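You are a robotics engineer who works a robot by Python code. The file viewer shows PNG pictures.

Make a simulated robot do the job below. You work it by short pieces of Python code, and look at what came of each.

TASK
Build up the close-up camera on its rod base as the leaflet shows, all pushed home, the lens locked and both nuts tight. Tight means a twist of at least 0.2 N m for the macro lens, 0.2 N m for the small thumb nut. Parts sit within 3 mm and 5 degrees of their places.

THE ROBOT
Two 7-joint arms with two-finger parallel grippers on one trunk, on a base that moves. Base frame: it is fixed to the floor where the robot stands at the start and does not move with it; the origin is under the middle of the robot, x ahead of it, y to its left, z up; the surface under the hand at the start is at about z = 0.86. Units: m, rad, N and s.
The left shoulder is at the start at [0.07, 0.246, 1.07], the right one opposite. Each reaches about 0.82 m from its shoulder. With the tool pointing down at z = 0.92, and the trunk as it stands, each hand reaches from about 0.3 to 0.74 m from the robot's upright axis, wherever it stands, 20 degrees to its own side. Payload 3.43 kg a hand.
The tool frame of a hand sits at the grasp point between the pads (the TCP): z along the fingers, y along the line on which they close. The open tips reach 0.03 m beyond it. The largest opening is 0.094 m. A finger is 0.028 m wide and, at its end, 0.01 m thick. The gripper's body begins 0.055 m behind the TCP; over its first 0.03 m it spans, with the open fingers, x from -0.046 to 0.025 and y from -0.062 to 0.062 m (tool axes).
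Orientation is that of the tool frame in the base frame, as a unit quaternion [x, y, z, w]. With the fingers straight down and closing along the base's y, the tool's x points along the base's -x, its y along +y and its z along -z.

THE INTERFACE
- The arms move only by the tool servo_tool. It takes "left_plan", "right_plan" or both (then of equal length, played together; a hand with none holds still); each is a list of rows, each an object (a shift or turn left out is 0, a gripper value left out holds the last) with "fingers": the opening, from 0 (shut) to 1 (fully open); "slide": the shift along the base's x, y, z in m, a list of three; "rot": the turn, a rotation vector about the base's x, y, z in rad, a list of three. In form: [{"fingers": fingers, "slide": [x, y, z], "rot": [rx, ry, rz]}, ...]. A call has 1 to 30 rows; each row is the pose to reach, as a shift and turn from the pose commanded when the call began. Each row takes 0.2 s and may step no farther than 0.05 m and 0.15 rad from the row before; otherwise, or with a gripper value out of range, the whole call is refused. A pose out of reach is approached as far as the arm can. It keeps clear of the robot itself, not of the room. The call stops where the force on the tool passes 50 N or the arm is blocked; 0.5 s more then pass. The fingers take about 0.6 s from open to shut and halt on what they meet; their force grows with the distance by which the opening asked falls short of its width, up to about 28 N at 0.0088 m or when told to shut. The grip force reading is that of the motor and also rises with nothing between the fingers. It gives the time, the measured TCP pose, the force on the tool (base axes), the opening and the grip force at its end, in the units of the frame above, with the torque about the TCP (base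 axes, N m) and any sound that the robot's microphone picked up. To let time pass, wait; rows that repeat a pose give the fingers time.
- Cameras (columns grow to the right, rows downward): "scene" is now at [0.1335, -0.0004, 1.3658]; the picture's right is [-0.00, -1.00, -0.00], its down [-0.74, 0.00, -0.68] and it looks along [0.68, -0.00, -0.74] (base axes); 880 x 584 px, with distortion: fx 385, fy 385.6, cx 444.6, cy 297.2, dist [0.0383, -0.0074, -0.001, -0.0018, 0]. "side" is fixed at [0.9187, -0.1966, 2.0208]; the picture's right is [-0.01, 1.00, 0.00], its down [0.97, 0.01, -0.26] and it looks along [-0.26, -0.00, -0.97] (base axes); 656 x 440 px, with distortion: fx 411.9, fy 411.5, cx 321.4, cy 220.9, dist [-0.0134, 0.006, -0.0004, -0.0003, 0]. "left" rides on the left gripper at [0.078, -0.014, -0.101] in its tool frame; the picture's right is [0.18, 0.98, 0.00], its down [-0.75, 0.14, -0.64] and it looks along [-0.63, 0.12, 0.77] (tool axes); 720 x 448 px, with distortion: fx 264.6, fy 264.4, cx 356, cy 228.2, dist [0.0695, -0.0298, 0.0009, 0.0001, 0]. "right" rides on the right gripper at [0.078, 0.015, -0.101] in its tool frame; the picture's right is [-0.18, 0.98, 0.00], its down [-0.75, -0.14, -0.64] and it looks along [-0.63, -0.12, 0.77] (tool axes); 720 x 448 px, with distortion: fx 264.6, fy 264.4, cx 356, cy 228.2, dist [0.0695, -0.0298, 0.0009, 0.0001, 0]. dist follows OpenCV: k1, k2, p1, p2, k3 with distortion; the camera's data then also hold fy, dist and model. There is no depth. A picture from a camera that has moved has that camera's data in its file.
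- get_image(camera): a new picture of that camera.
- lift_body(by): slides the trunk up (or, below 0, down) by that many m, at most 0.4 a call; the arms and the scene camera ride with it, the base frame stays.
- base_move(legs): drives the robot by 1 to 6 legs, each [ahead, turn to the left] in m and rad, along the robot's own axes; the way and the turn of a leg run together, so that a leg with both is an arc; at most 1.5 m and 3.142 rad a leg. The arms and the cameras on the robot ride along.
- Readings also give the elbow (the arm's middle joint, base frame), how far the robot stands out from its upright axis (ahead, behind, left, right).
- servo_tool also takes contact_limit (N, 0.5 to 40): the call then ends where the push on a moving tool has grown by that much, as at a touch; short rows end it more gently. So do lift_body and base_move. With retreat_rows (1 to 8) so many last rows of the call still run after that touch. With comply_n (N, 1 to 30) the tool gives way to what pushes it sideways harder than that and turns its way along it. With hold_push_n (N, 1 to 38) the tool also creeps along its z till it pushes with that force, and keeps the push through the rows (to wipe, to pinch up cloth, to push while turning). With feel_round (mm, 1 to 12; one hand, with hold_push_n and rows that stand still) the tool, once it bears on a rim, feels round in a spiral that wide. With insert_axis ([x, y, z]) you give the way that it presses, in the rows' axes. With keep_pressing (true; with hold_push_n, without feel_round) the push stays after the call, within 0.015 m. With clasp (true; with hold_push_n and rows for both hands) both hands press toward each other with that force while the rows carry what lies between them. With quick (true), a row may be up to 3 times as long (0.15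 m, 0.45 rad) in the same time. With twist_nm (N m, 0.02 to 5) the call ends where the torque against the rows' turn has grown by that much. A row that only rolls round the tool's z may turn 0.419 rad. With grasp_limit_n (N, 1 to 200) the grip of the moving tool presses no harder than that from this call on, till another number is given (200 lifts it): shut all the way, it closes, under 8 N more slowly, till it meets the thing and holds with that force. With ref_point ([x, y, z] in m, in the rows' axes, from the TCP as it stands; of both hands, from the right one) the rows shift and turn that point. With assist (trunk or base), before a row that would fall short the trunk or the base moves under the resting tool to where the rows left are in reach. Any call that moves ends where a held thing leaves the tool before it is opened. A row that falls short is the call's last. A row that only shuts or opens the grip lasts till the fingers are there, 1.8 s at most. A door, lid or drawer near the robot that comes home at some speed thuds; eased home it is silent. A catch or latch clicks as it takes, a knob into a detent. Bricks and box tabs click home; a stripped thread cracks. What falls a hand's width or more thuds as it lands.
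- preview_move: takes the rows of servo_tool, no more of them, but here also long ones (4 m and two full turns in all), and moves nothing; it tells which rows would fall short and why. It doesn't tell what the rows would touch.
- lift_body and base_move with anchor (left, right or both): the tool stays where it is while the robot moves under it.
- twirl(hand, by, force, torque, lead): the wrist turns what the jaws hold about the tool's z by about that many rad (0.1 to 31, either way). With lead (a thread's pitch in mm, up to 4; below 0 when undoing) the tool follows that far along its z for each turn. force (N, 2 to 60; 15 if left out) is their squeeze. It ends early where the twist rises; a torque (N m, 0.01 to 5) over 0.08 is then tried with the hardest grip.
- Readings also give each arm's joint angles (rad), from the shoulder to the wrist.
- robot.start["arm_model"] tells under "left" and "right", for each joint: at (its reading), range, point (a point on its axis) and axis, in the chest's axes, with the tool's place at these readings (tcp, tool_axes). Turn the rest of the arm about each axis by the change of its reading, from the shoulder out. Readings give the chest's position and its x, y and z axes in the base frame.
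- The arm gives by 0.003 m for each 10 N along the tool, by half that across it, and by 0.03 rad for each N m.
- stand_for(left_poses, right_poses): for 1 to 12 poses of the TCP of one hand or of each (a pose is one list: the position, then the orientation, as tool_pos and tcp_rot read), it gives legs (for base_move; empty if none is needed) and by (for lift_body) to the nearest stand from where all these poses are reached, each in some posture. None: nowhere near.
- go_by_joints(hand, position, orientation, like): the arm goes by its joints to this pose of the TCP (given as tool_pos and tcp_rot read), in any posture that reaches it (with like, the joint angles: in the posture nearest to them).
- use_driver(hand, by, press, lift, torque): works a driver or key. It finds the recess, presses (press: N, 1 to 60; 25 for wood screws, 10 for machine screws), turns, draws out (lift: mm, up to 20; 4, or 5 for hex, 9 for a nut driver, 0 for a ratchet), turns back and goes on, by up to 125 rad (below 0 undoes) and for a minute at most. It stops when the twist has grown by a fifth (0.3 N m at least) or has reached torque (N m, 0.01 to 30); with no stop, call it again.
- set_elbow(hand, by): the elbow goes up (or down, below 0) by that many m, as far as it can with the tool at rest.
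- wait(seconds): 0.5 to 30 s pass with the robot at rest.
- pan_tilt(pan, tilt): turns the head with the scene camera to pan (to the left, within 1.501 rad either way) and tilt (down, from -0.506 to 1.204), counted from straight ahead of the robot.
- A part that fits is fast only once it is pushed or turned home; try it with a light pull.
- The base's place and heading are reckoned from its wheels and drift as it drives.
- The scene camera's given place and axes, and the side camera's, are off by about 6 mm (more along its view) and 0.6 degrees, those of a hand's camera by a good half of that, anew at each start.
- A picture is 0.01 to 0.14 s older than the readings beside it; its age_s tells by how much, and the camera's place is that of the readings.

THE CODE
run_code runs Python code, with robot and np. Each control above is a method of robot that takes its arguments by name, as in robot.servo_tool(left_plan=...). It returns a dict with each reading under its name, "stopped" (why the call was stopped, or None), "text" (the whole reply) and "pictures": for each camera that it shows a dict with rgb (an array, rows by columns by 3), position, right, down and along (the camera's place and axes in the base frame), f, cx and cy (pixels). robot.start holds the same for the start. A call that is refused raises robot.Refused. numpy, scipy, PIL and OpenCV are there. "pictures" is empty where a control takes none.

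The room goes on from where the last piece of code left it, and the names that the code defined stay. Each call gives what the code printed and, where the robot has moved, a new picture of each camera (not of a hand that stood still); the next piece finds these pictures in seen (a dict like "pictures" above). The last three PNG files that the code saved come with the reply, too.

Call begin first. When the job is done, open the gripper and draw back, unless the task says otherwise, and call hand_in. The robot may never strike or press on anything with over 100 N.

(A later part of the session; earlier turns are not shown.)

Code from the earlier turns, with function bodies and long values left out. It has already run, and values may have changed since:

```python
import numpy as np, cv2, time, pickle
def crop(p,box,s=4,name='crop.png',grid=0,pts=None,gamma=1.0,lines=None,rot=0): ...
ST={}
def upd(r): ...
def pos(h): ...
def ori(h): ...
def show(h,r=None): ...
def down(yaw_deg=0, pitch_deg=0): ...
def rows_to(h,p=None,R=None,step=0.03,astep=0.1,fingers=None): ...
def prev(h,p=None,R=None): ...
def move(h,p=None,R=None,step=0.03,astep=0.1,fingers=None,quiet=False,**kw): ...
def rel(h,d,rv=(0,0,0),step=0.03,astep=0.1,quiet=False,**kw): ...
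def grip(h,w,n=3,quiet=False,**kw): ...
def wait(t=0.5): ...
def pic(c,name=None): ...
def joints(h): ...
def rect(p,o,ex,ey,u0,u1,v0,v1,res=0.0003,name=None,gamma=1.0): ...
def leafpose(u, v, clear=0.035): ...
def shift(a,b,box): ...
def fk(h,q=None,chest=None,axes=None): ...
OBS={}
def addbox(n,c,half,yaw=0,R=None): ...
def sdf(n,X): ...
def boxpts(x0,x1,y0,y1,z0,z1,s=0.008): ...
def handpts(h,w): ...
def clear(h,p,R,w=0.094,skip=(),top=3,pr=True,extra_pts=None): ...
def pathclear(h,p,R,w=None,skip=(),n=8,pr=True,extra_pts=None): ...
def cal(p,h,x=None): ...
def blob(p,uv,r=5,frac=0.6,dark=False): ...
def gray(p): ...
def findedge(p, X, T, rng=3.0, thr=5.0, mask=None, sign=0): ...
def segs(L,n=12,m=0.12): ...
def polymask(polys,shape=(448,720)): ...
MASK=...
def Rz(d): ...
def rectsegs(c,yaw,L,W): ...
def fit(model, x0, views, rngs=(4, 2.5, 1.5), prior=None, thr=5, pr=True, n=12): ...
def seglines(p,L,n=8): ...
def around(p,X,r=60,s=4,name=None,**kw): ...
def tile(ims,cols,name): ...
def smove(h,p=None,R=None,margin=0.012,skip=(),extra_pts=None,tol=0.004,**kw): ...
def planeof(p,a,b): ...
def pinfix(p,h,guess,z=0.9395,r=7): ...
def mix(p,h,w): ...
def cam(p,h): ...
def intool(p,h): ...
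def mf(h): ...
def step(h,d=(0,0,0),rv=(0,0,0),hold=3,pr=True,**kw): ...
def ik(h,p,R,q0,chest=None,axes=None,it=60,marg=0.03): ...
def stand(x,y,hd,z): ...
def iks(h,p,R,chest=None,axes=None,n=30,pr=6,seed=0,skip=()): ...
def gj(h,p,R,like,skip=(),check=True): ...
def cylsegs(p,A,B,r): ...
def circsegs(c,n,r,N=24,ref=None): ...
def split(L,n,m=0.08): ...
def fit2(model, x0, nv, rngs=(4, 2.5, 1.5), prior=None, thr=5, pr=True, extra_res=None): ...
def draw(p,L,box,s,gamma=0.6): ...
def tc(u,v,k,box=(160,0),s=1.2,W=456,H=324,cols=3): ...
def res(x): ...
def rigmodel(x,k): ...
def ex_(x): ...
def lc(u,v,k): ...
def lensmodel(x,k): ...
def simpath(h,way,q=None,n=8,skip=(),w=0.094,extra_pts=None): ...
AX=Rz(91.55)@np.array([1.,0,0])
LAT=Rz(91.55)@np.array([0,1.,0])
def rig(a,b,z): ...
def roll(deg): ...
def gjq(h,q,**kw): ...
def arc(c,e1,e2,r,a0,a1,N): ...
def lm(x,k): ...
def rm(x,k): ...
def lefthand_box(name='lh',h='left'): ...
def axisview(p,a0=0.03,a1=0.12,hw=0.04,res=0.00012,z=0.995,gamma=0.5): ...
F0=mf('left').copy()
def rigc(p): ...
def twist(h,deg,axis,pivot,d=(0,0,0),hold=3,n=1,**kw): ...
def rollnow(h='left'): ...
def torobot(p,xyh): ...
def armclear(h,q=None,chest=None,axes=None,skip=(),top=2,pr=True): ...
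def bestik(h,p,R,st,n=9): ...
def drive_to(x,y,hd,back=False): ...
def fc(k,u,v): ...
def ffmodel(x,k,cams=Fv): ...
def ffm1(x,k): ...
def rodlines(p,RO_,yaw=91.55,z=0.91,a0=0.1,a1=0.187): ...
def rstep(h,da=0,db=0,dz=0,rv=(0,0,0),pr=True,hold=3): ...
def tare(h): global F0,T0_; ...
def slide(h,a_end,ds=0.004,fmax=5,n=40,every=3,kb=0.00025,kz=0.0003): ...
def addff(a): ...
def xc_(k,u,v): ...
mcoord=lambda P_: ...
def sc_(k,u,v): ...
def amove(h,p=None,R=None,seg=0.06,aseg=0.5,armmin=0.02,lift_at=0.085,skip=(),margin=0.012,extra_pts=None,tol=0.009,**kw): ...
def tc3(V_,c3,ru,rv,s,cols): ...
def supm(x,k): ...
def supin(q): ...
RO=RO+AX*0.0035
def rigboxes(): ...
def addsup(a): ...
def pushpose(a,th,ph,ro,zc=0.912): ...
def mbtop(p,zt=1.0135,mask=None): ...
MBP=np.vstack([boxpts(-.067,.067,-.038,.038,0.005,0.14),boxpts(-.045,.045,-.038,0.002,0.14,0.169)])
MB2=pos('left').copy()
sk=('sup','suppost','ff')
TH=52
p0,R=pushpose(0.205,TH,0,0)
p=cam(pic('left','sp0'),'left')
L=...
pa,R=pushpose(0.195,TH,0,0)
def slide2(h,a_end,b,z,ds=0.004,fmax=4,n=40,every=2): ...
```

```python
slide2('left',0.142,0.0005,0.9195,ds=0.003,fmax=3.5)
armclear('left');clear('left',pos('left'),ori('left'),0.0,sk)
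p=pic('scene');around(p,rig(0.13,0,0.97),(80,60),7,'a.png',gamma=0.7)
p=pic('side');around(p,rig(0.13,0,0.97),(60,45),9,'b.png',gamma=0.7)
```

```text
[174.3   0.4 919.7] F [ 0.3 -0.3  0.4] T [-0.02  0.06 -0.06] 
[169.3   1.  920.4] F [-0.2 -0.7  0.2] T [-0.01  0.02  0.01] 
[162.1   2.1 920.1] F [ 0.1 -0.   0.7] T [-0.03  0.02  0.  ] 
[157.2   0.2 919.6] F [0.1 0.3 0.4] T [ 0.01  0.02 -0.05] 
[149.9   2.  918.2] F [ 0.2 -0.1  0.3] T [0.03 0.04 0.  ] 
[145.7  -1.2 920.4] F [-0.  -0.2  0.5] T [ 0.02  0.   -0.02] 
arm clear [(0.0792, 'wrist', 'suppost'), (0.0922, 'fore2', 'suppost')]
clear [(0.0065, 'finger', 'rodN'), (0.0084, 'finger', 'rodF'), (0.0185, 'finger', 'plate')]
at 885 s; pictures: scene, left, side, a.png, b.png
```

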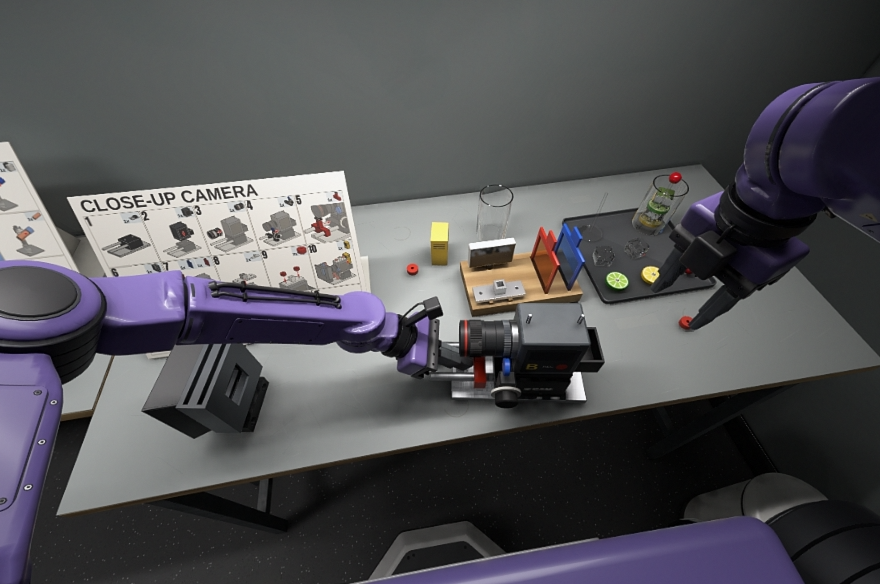

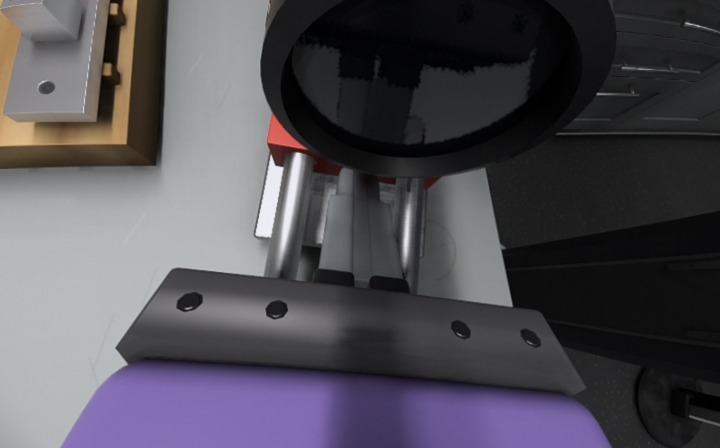

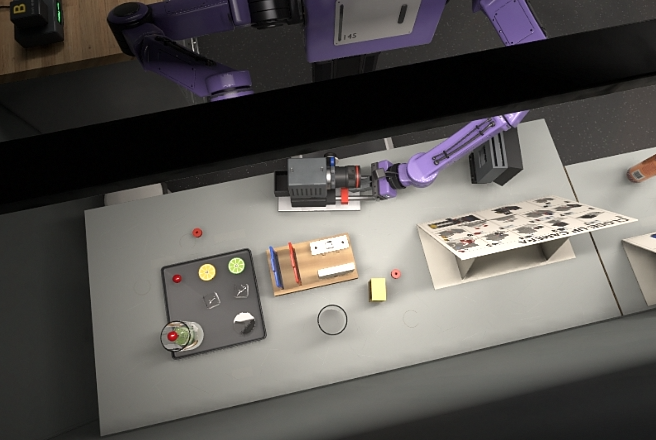

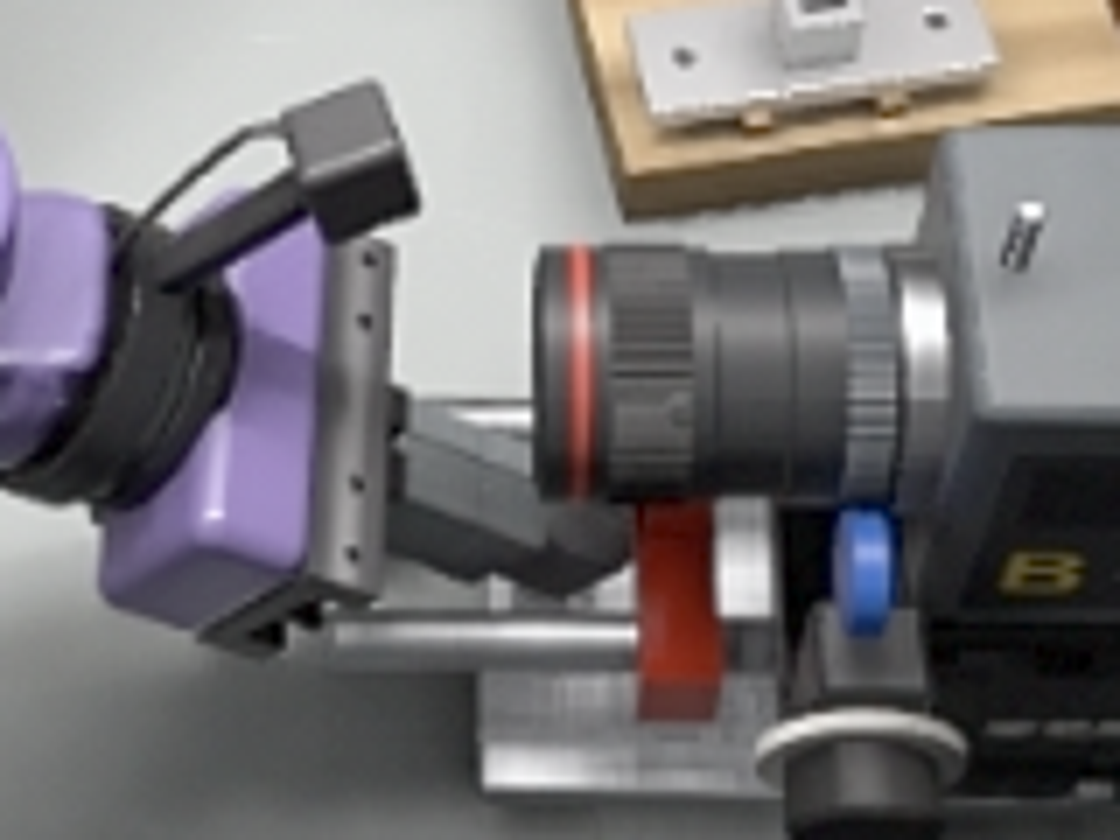

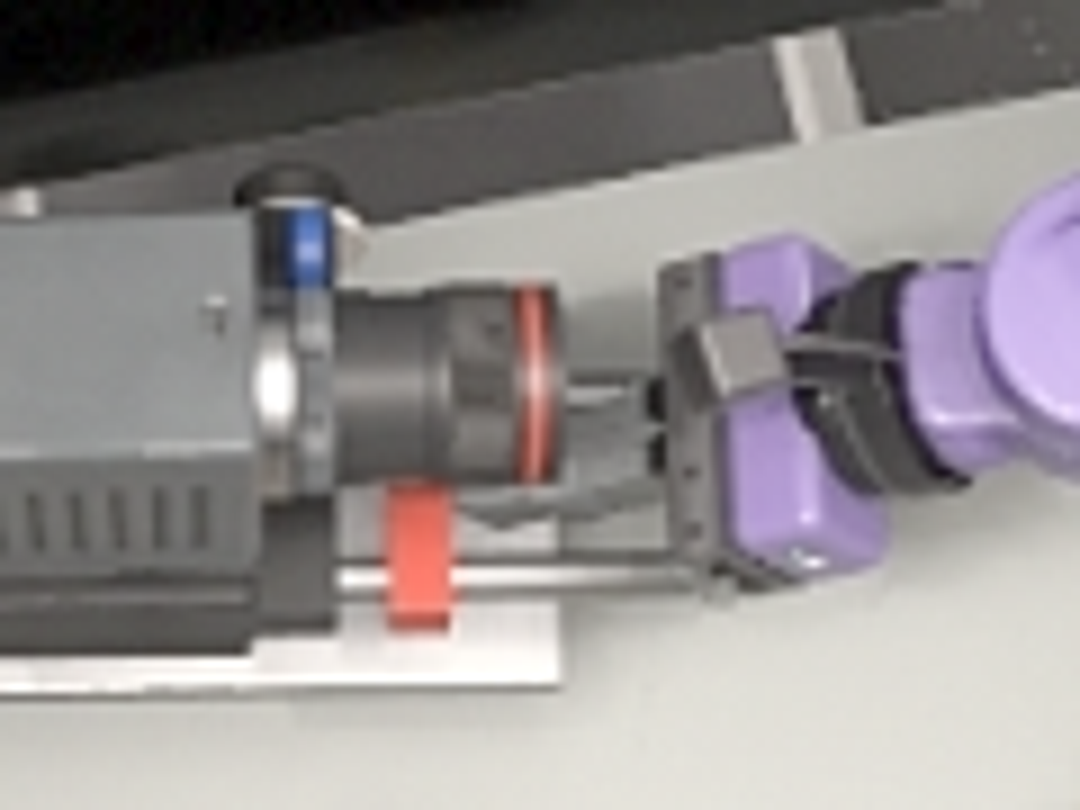

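```python
f=slide2('left',0.118,0.0005,0.9195,ds=0.002,fmax=3.0,every=1)
p=pic('scene');around(p,rig(0.11,0,0.97),(80,60),7,'a.png',gamma=0.7)
p=pic('side');around(p,rig(0.11,0,0.97),(60,45),9,'b.png',gamma=0.7)
```

```text
[139.5   0.4 919.8] F [-0.1  0.3  0.7] T [-0.    0.01 -0.04] 
[137.9   1.4 919.2] F [0.7 0.2 0.3] T [-0.03 -0.03  0.01] 
[135.1  -1.7 919. ] F [0.3 0.3 0.3] T [-0.    0.01 -0.05] 
[134.5   1.4 919.3] F [0.5 0.1 0.4] T [ 0.01  0.07 -0.03] 
[131.9   0.9 919.7] F [0.4 0.2 0.2] T [-0.02 -0.01 -0.03] 
[130.5   0.8 919.9] F [ 0.1 -0.   0.3] T [0.03 0.03 0.  ] 
[127.9   0.5 920.3] F [0.2 0.1 0.2] T [-0.    0.02 -0.04] 
[126.3   0.9 919.1] F [0.8 0.4 0.1] T [ 0.01 -0.01 -0.03] 
[126.3   0.9 919.1] F [3.7 0.5 0.3] T [ 0.01  0.01 -0.03] 
force [3.7 0.5 0.3] [0.1263 0.0009 0.9191]
at 892 s; pictures: scene, left, side, a.png, b.png
```

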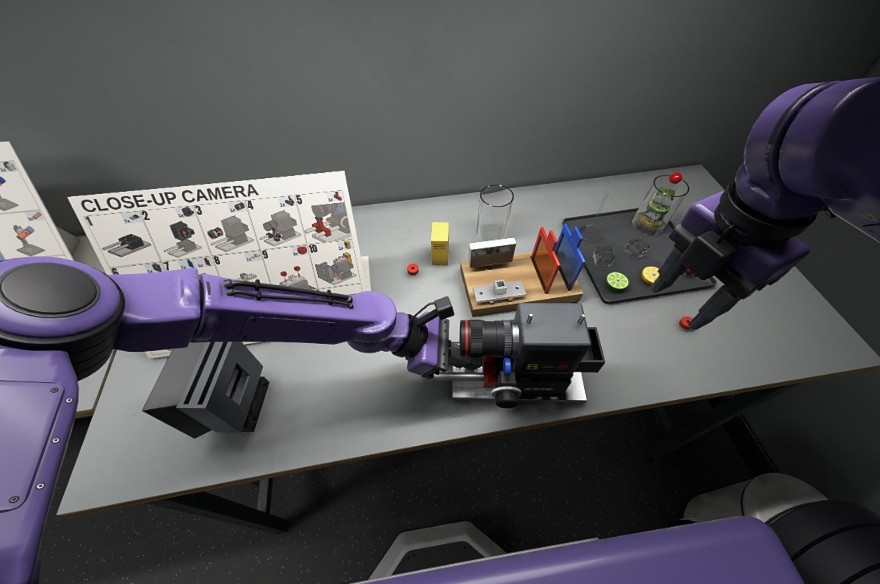

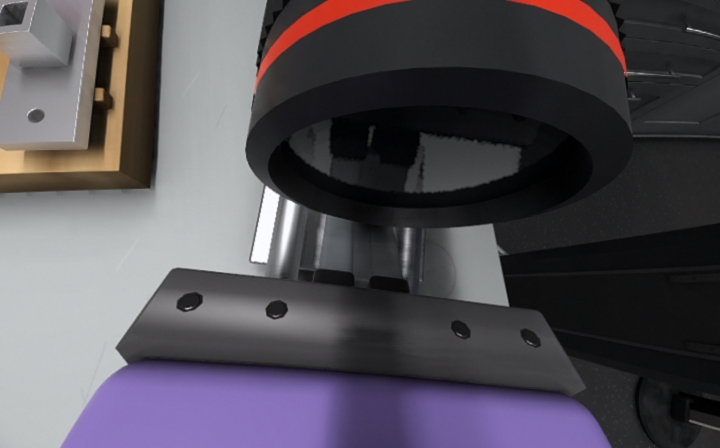

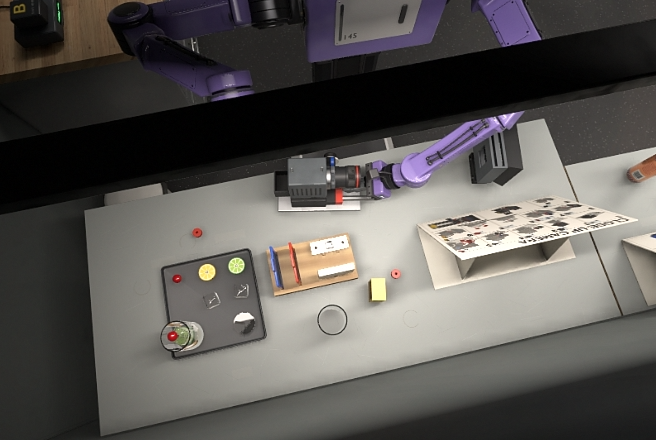

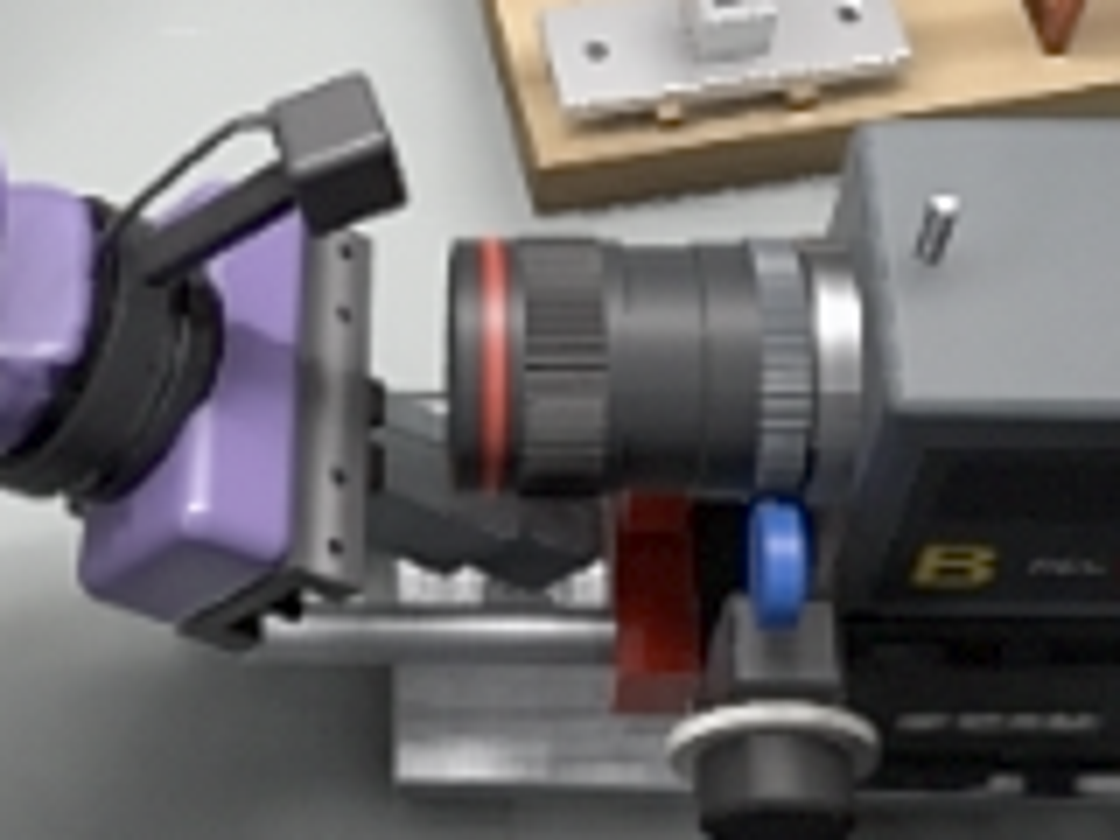

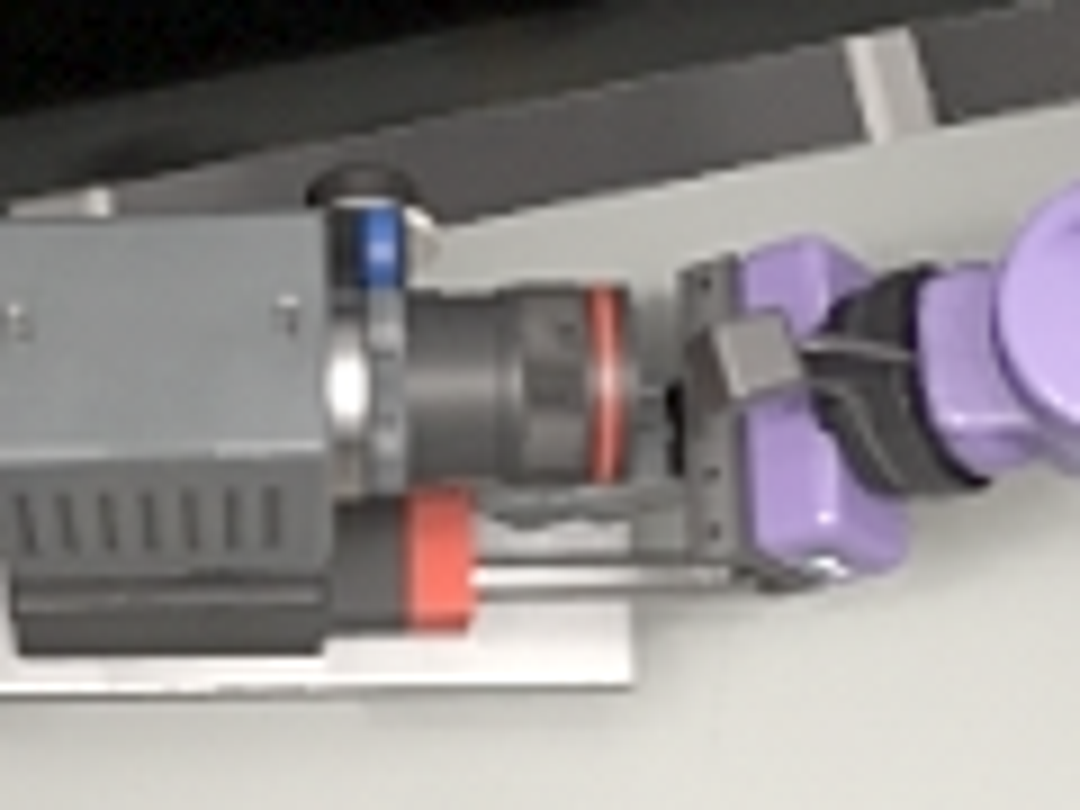

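```python
for i in range(2):
    f=rstep('left',-0.001)
    if f[0]>6.5: break
addsup(0.0845)
p0,R=pushpose(0.205,TH,0,0)
move('left',p0,R,step=0.015,tol=0.009,contact_limit=15)
amove('left',p0+[0,0.02,0.12],R,margin=0.006,lift_at=0.05)
amove('left',[0.47,0.12,1.15],down(1.55))
grip('left',0.094,n=4)
joints('left')
p=pic('scene');around(p,rig(0.11,0,0.97),(80,60),7,'a.png',gamma=0.7)
```

```text
[126.2   0.8 919.2] F [6.1 0.8 0.5] T [ 0.04 -0.02 -0.03] 
[126.2   0.8 919.2] F [8.  2.  0.3] T [ 0.02 -0.01 -0.05] 
  >> left joints allow a turn about the tool's z of: [5.411, -2.094]
left pos [0.5196 0.0013 0.9214] x [ 0.019 -0.613  0.79 ] z [ 0.025 -0.79  -0.613] F [0.1, 0.3, 1.0] T [0.02, 0.0, -0.04] open 0.0 grip 18.7 stop None
  >> left joints allow a turn about the tool's z of: [5.236, -2.618]
left pos [0.4698 0.1202 1.1501] x [-1.    -0.026 -0.002] z [ 0.002  0.006 -1.   ] F [0.4, 0.3, -0.8] T [0.03, -0.02, 0.03] open 0.0937 grip 0.0 stop None
left [2.555, 0.583, 0.777, 2.054, -0.499, -1.391, 1.216] elbow [0.2277, 0.3268, 1.4533] chest [0.0866, -0.0983, 1.2528]
at 909 s; pictures: scene, left, side, a.png
```

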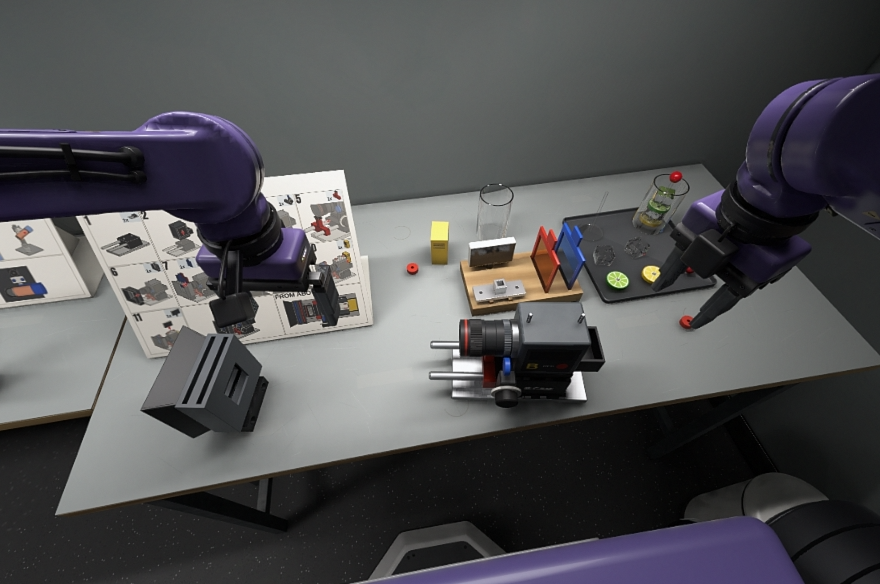

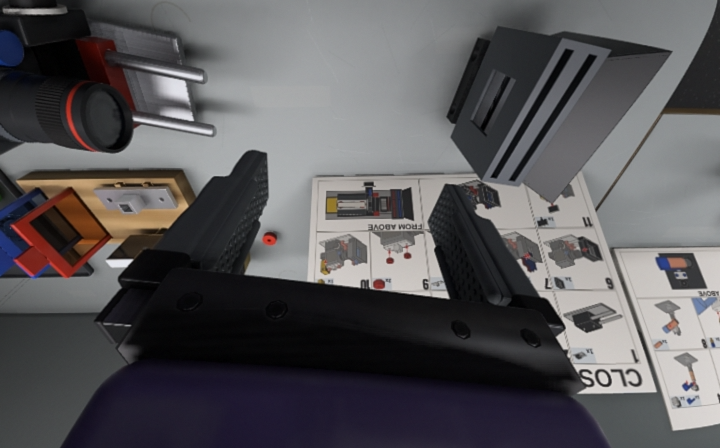

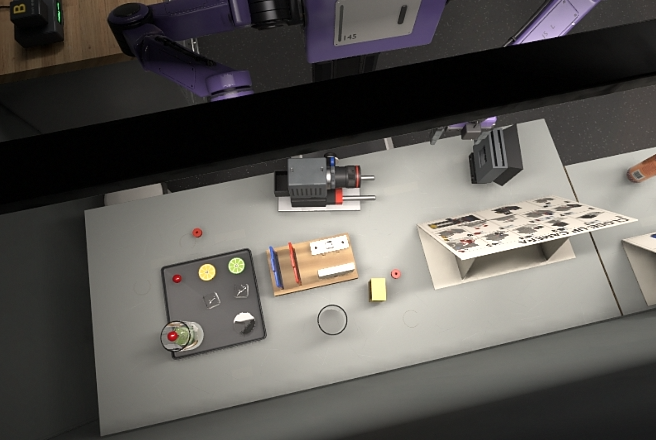

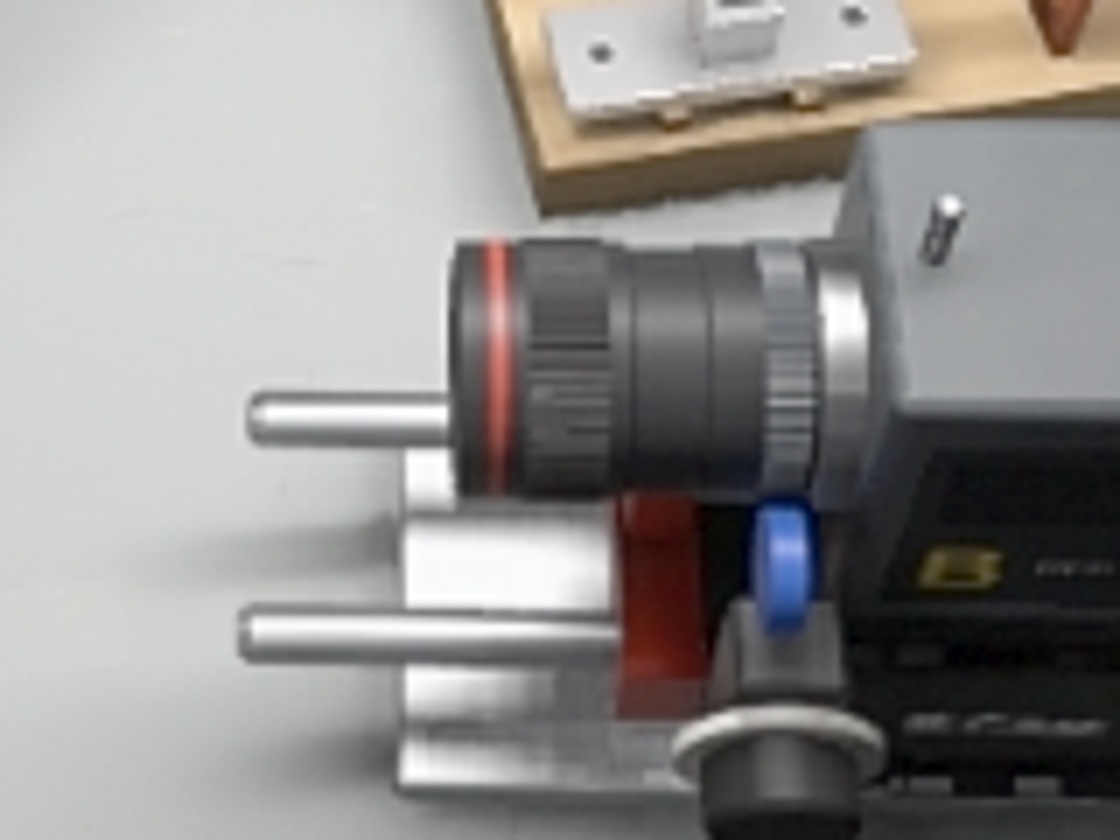

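```python
print(MB2)
amove('left',[MB2[0],MB2[1],1.12],down(1.55))
amove('left',[MB2[0],MB2[1],1.075],down(1.55),margin=0.003)
p=cam(pic('left','mb5'),'left')
x0=[*(np.array(MB2[:2])-0.0375*AX[:2]),91.55];print(x0)
m=mbtop(p,mask=MASK['left']);x=fit2(m,x0,1)
draw(p,m(x,0)[2],(180,0,540,300),3).save('a.png')
print(np.array(x[:2])+0.0375*Rz(x[2])[:2,0])
```

```text
[0.4402 0.2903 1.0288]
[np.float64(0.4412143488930749), np.float64(0.25281372122598567), 91.55]
fit [ 0.4396  0.2533 91.683 ] n 29 med px 0.58
[0.4385 0.2907]
at 913 s; pictures: scene, left, side, a.png
```

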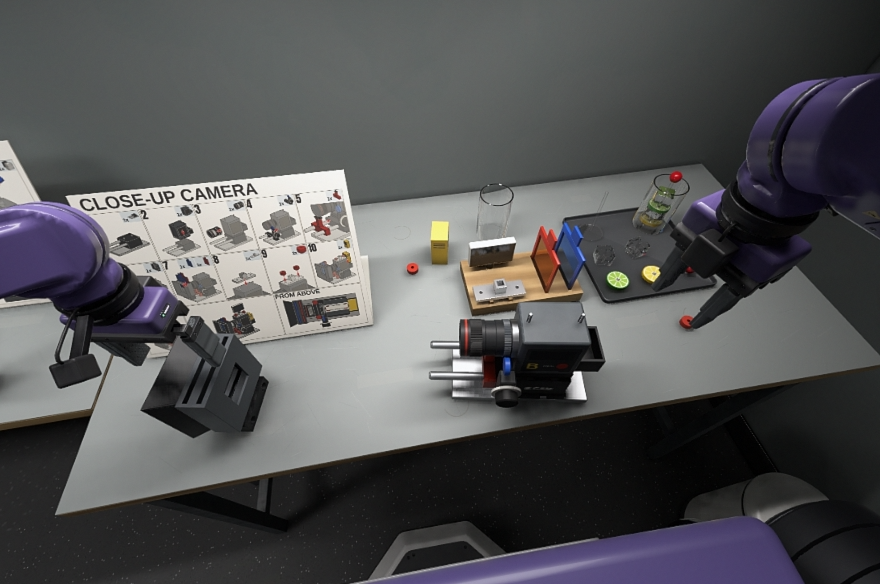

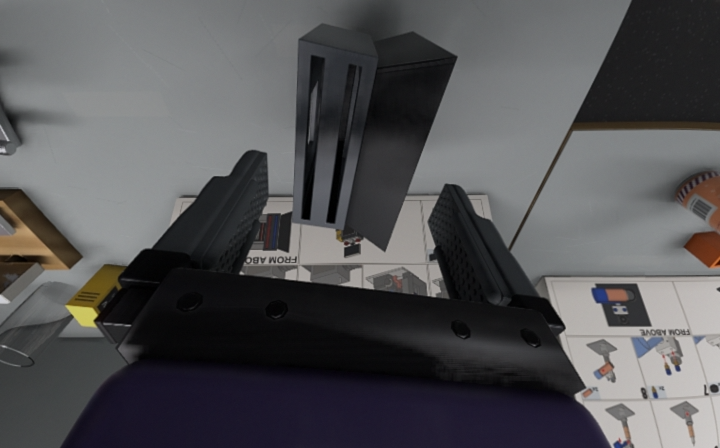

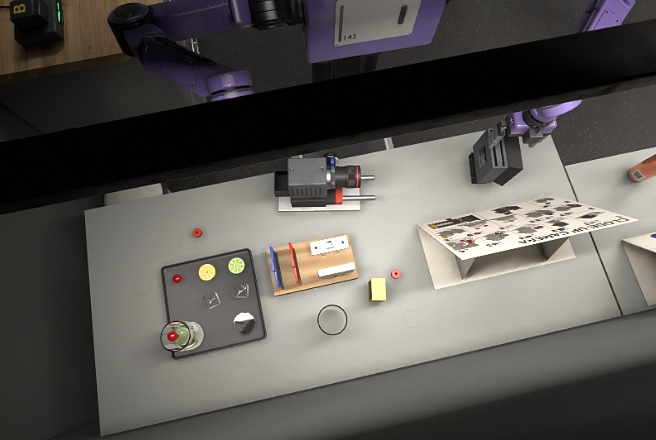

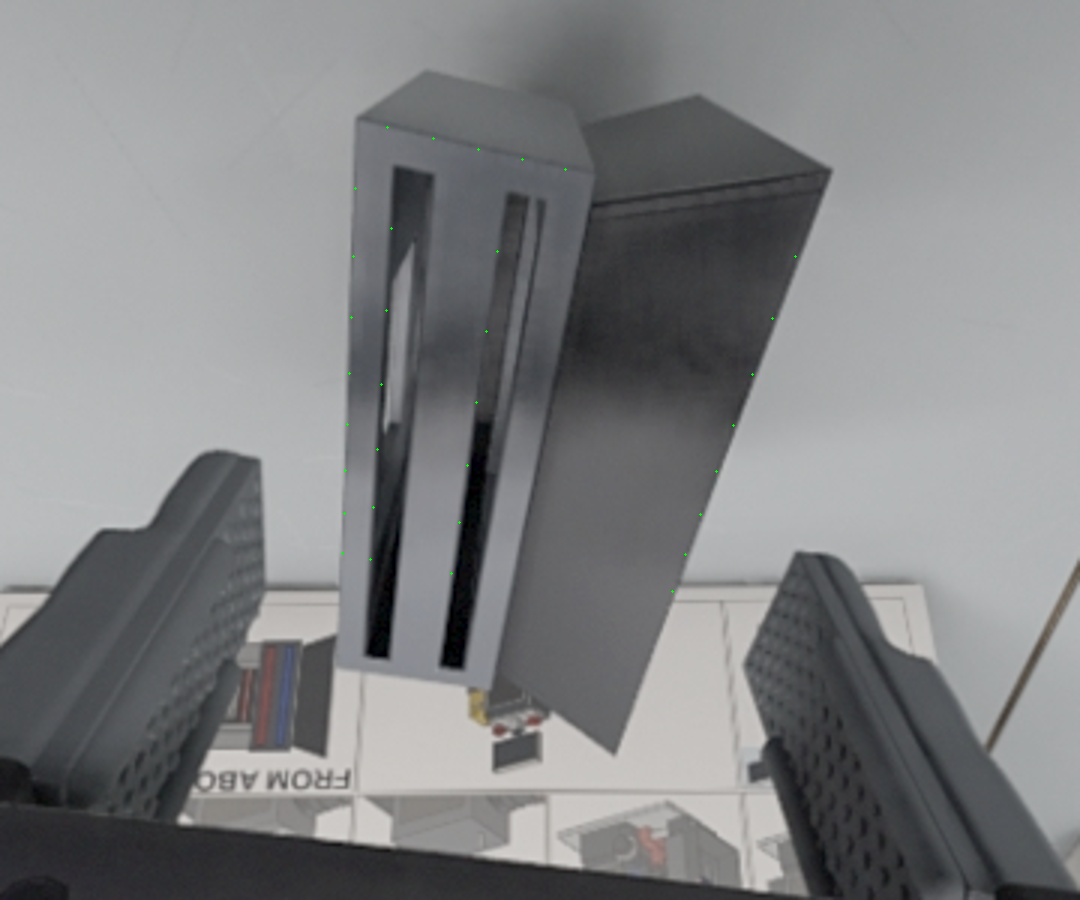

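```python
tare('left')
MB3=np.array([0.4393,0.2905,1.0288])
move('left',MB3,down(1.55),step=0.012,contact_limit=5,tol=0.009)
grip('left',0.0,n=1,grasp_limit_n=22);wait(0.7);show('left');print(mf('left')-F0)
zpick=pos('left')[2];PMB=pos('left').copy()
pin=pic('left','mb6')
for i in range(4): rstep('left',0,0,0.002)
rel('left',[0,0,0.04],step=0.015)
pin2=pic('left','mb7')
tile([crop(q,(180,0,540,300),2,None,gamma=0.7) for q in(pin,pin2)],2,'a.png')
```

```text
tare [ 0.02  0.43 -0.01] [-0.007  0.003 -0.003]
  >> left joints allow a turn about the tool's z of: [4.014, -3.665]
left pos [0.4416 0.2896 1.0295] x [-1.    -0.022  0.   ] z [ 0.    -0.002 -1.   ] F [0.2, -0.4, -0.3] T [0.01, 0.01, 0.02] open 0.0937 grip 0.1 stop None
  >> left joints allow a turn about the tool's z of: [4.014, -3.665]
left pos [0.4414 0.2916 1.0292] x [-1.    -0.024  0.002] z [-0.002 -0.    -1.   ] F [-1.0, -0.3, 3.8] T [0.23, -0.04, 0.0] open 0.0751 grip 22.4 stop None
left pos [0.4414 0.2917 1.0293] x [-1.    -0.022  0.002] z [-0.002 -0.    -1.   ] F [0.3, 1.6, 3.6] T [0.18, 0.04, 0.01] open 0.0751 grip 22.4 stop None
[-0.21 -0.13  3.04]
[ 524.1   68.9 1029.3] F [-0.1 -0.1 -1.4] T [ 0.03 -0.12  0.  ] 
[ 523.7   70.1 1030.5] F [-0.2 -0.4 -3.9] T [ 0.   -0.08 -0.03] 
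[ 522.3   69.6 1032.1] F [-0.4  0.1 -3.4] T [-0.01 -0.1  -0.03] 
[ 523.9   69.  1035.4] F [-0.4  0.1 -3.7] T [-0.   -0.04 -0.03] 
  >> left joints allow a turn about the tool's z of: [4.189, -3.491]
left pos [0.44   0.2904 1.0753] x [-1.    -0.024  0.002] z [-0.002 -0.002 -1.   ] F [0.1, 0.0, -3.7] T [0.08, 0.01, -0.02] open 0.0751 grip 22.5 stop None
at 925 s; pictures: scene, left, side, a.png
```

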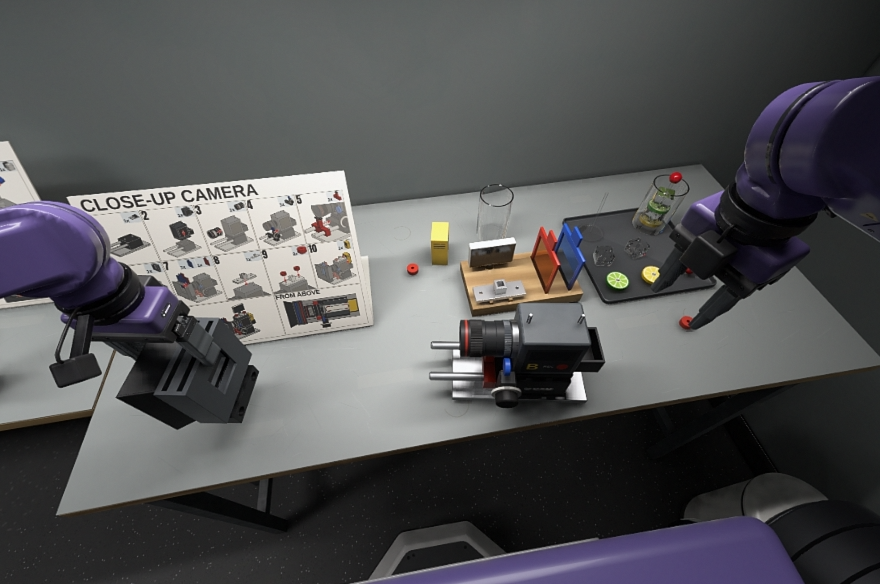

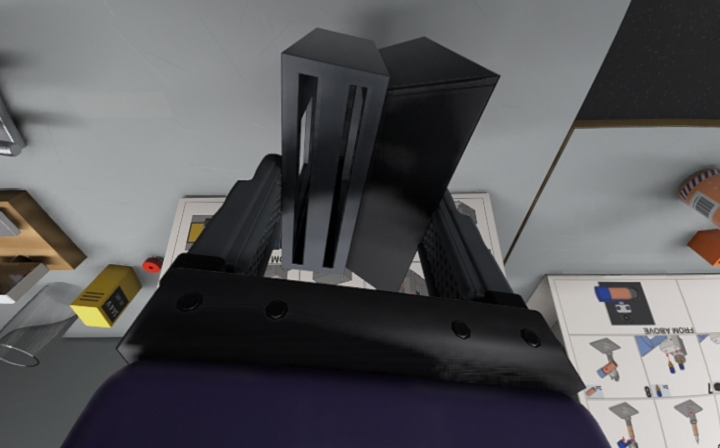

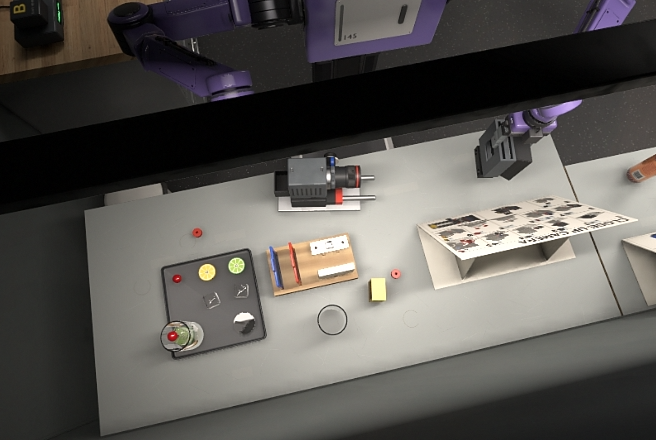

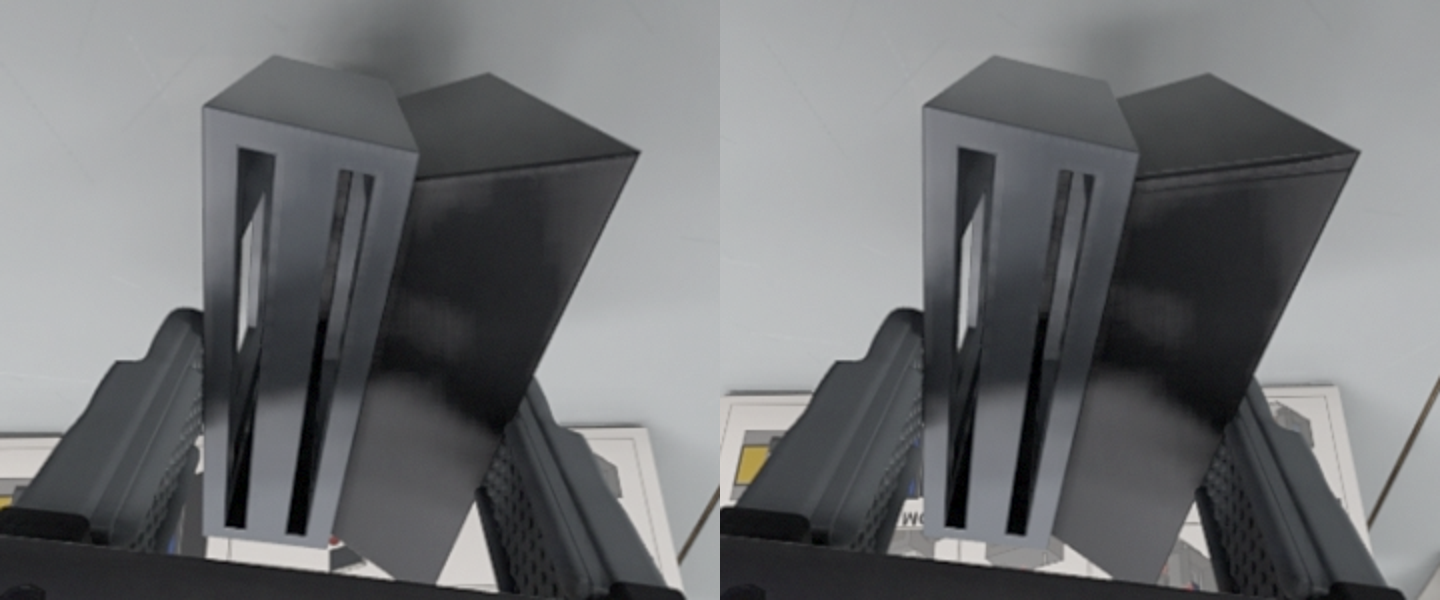

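```python
OBS.pop('matte',None)
amove('left',rig(0.30,0,1.085),down(1.55),extra_pts=MBP,margin=0.015,step=0.015)
amove('left',rig(0.245,0,1.0665),down(1.55),extra_pts=MBP,margin=0.01,step=0.01)
wait(0.5);show('left');print(rigc(pos('left')))
p=cam(pic('left','mb8'),'left')
zt=pos('left')[2]-(zpick-1.0135)
x0=[*(pos('left')[:2]-0.0375*AX[:2]),91.55]
m=mbtop(p,zt,mask=MASK['left']);x=fit2(m,x0,1);print('box back centre',rigc([x[0],x[1],zt]))
def rm_(x,k): return p,MASK['left'],split(rodlines(p,RO[:2]+x[0]*LAT[:2],x[1],a0=0.14,a1=0.183),10)
xr=fit2(rm_,[0,91.55],1,prior=[0.003,0.3])
draw(p,m(x,0)[2]+rm_(xr,0)[2],(140,0,540,300),3).save('a.png')
q=pic('scene','mb8s');around(q,rig(0.19,0,0.95),(70,60),7,'b.png',gamma=0.6)
```

```text
left pos [0.5206 0.0145 1.0657] x [-1.    -0.026 -0.002] z [ 0.002  0.002 -1.   ] F [-0.6, 0.6, -3.7] T [0.06, 0.0, 0.0] open 0.0751 grip 22.6 stop None
[ 0.2447 -0.0027  1.0657]
fit [ 0.5205 -0.0218 91.8513] n 23 med px 0.42
box back centre [ 0.2085 -0.0016  1.0499]
fit [-0.0008 91.5131] n 36 med px 0.25
at 933 s; pictures: scene, left, side, a.png, b.png
```

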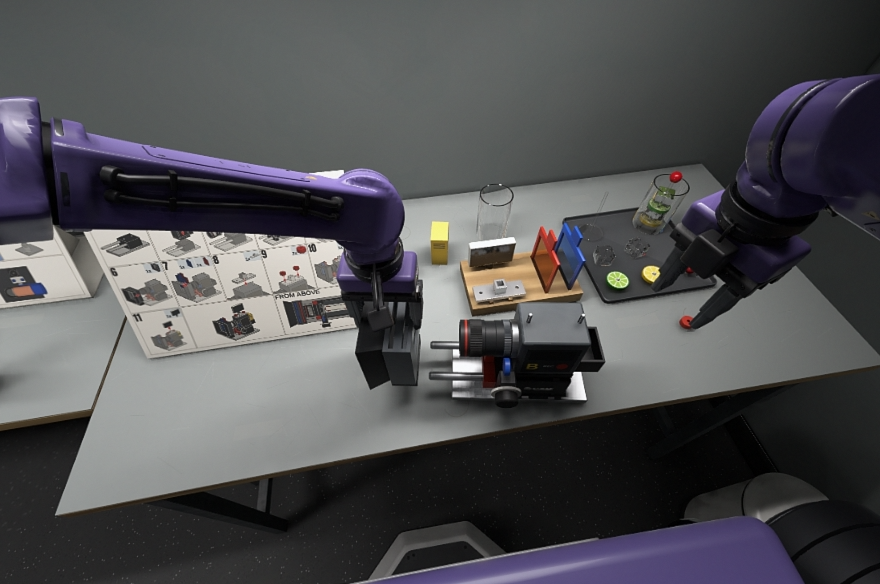

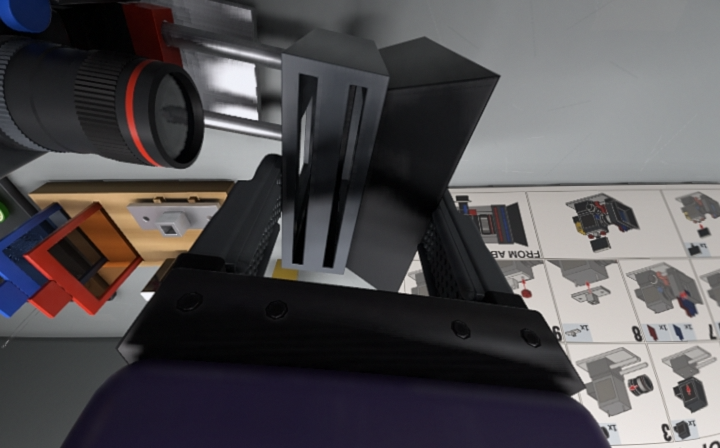

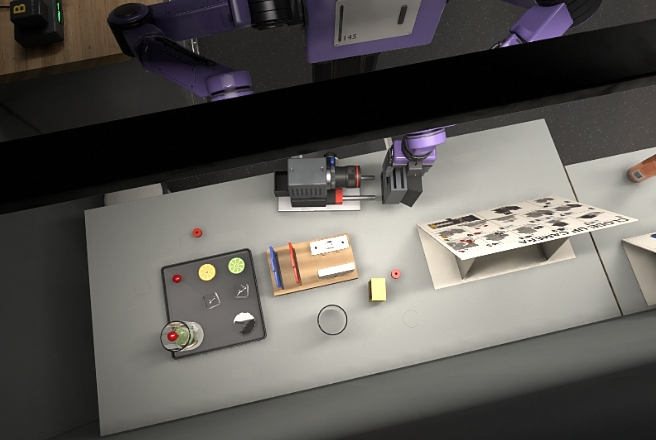

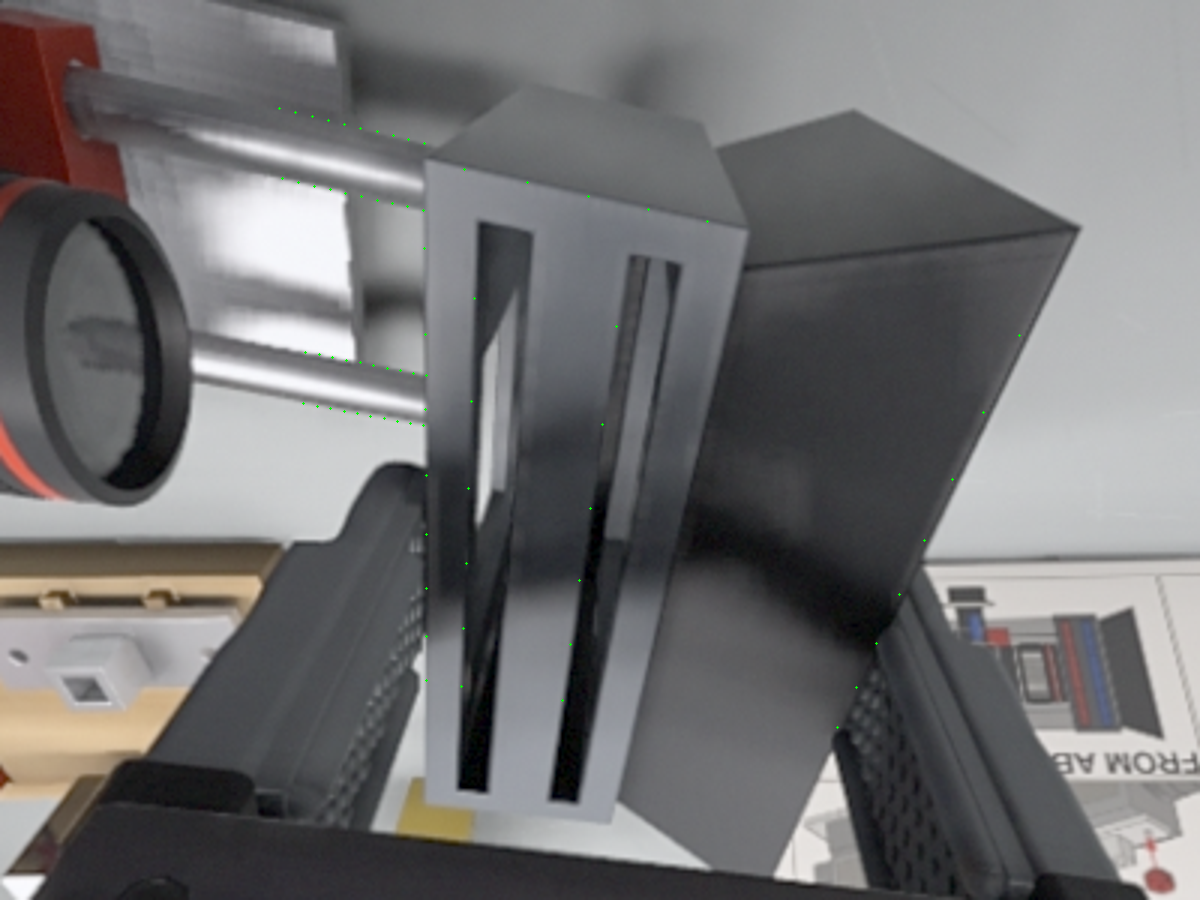

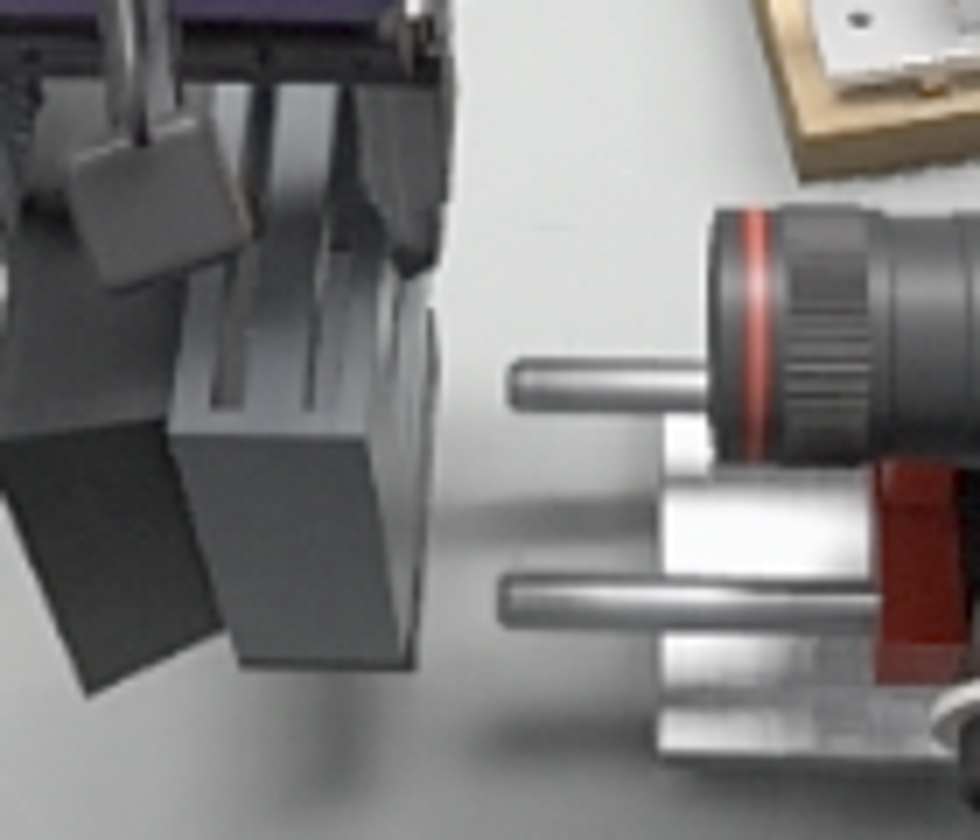

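```python
tare('left')
rstep('left',-0.008,0.0008,0.0002)
rstep('left',-0.008)
for i in range(12):
    f=rstep('left',-0.001)
    if np.linalg.norm(f)>2.0: break
```

```text
tare [ 0.16 -0.04 -3.47] [ 0.053 -0.017  0.013]
[ 237.7   -0.6 1066.8] F [ 0.2  0.4 -0.1] T [ 0.01  0.02 -0.04] 
[ 229.3   -1.1 1065.2] F [-0.4  0.  -0.5] T [ 0.01  0.   -0.03] 
[ 228.5   -1.3 1066.6] F [-0.1  0.2 -0.4] T [ 0.02  0.01 -0.02] 
[ 226.4   -1.3 1066.6] F [-0.1  0.3 -0.2] T [ 0.01  0.   -0.  ] 
[ 225.2   -0.3 1066.8] F [ 0.2  0.  -0.8] T [ 0.06 -0.01 -0.01] 
[ 224.3    0.2 1067.3] F [-0.3  0.1 -0.1] T [ 0.02  0.   -0.  ] 
[ 224.4    0.1 1067.3] F [ 0.2  0.  -0.1] T [ 0.04 -0.01 -0.01] 
[ 223.7   -1.7 1067. ] F [ 0.5 -0.6  0.1] T [-0.12 -0.1   0.04] 
[ 222.3   -0.4 1067. ] F [ 0.9 -0.7 -0.6] T [-0.2  -0.16  0.04] 
[ 221.8   -0.6 1066.7] F [ 1.7 -1.7  0.5] T [-0.17 -0.21  0.06]
at 945 s; pictures: scene, left, side
```

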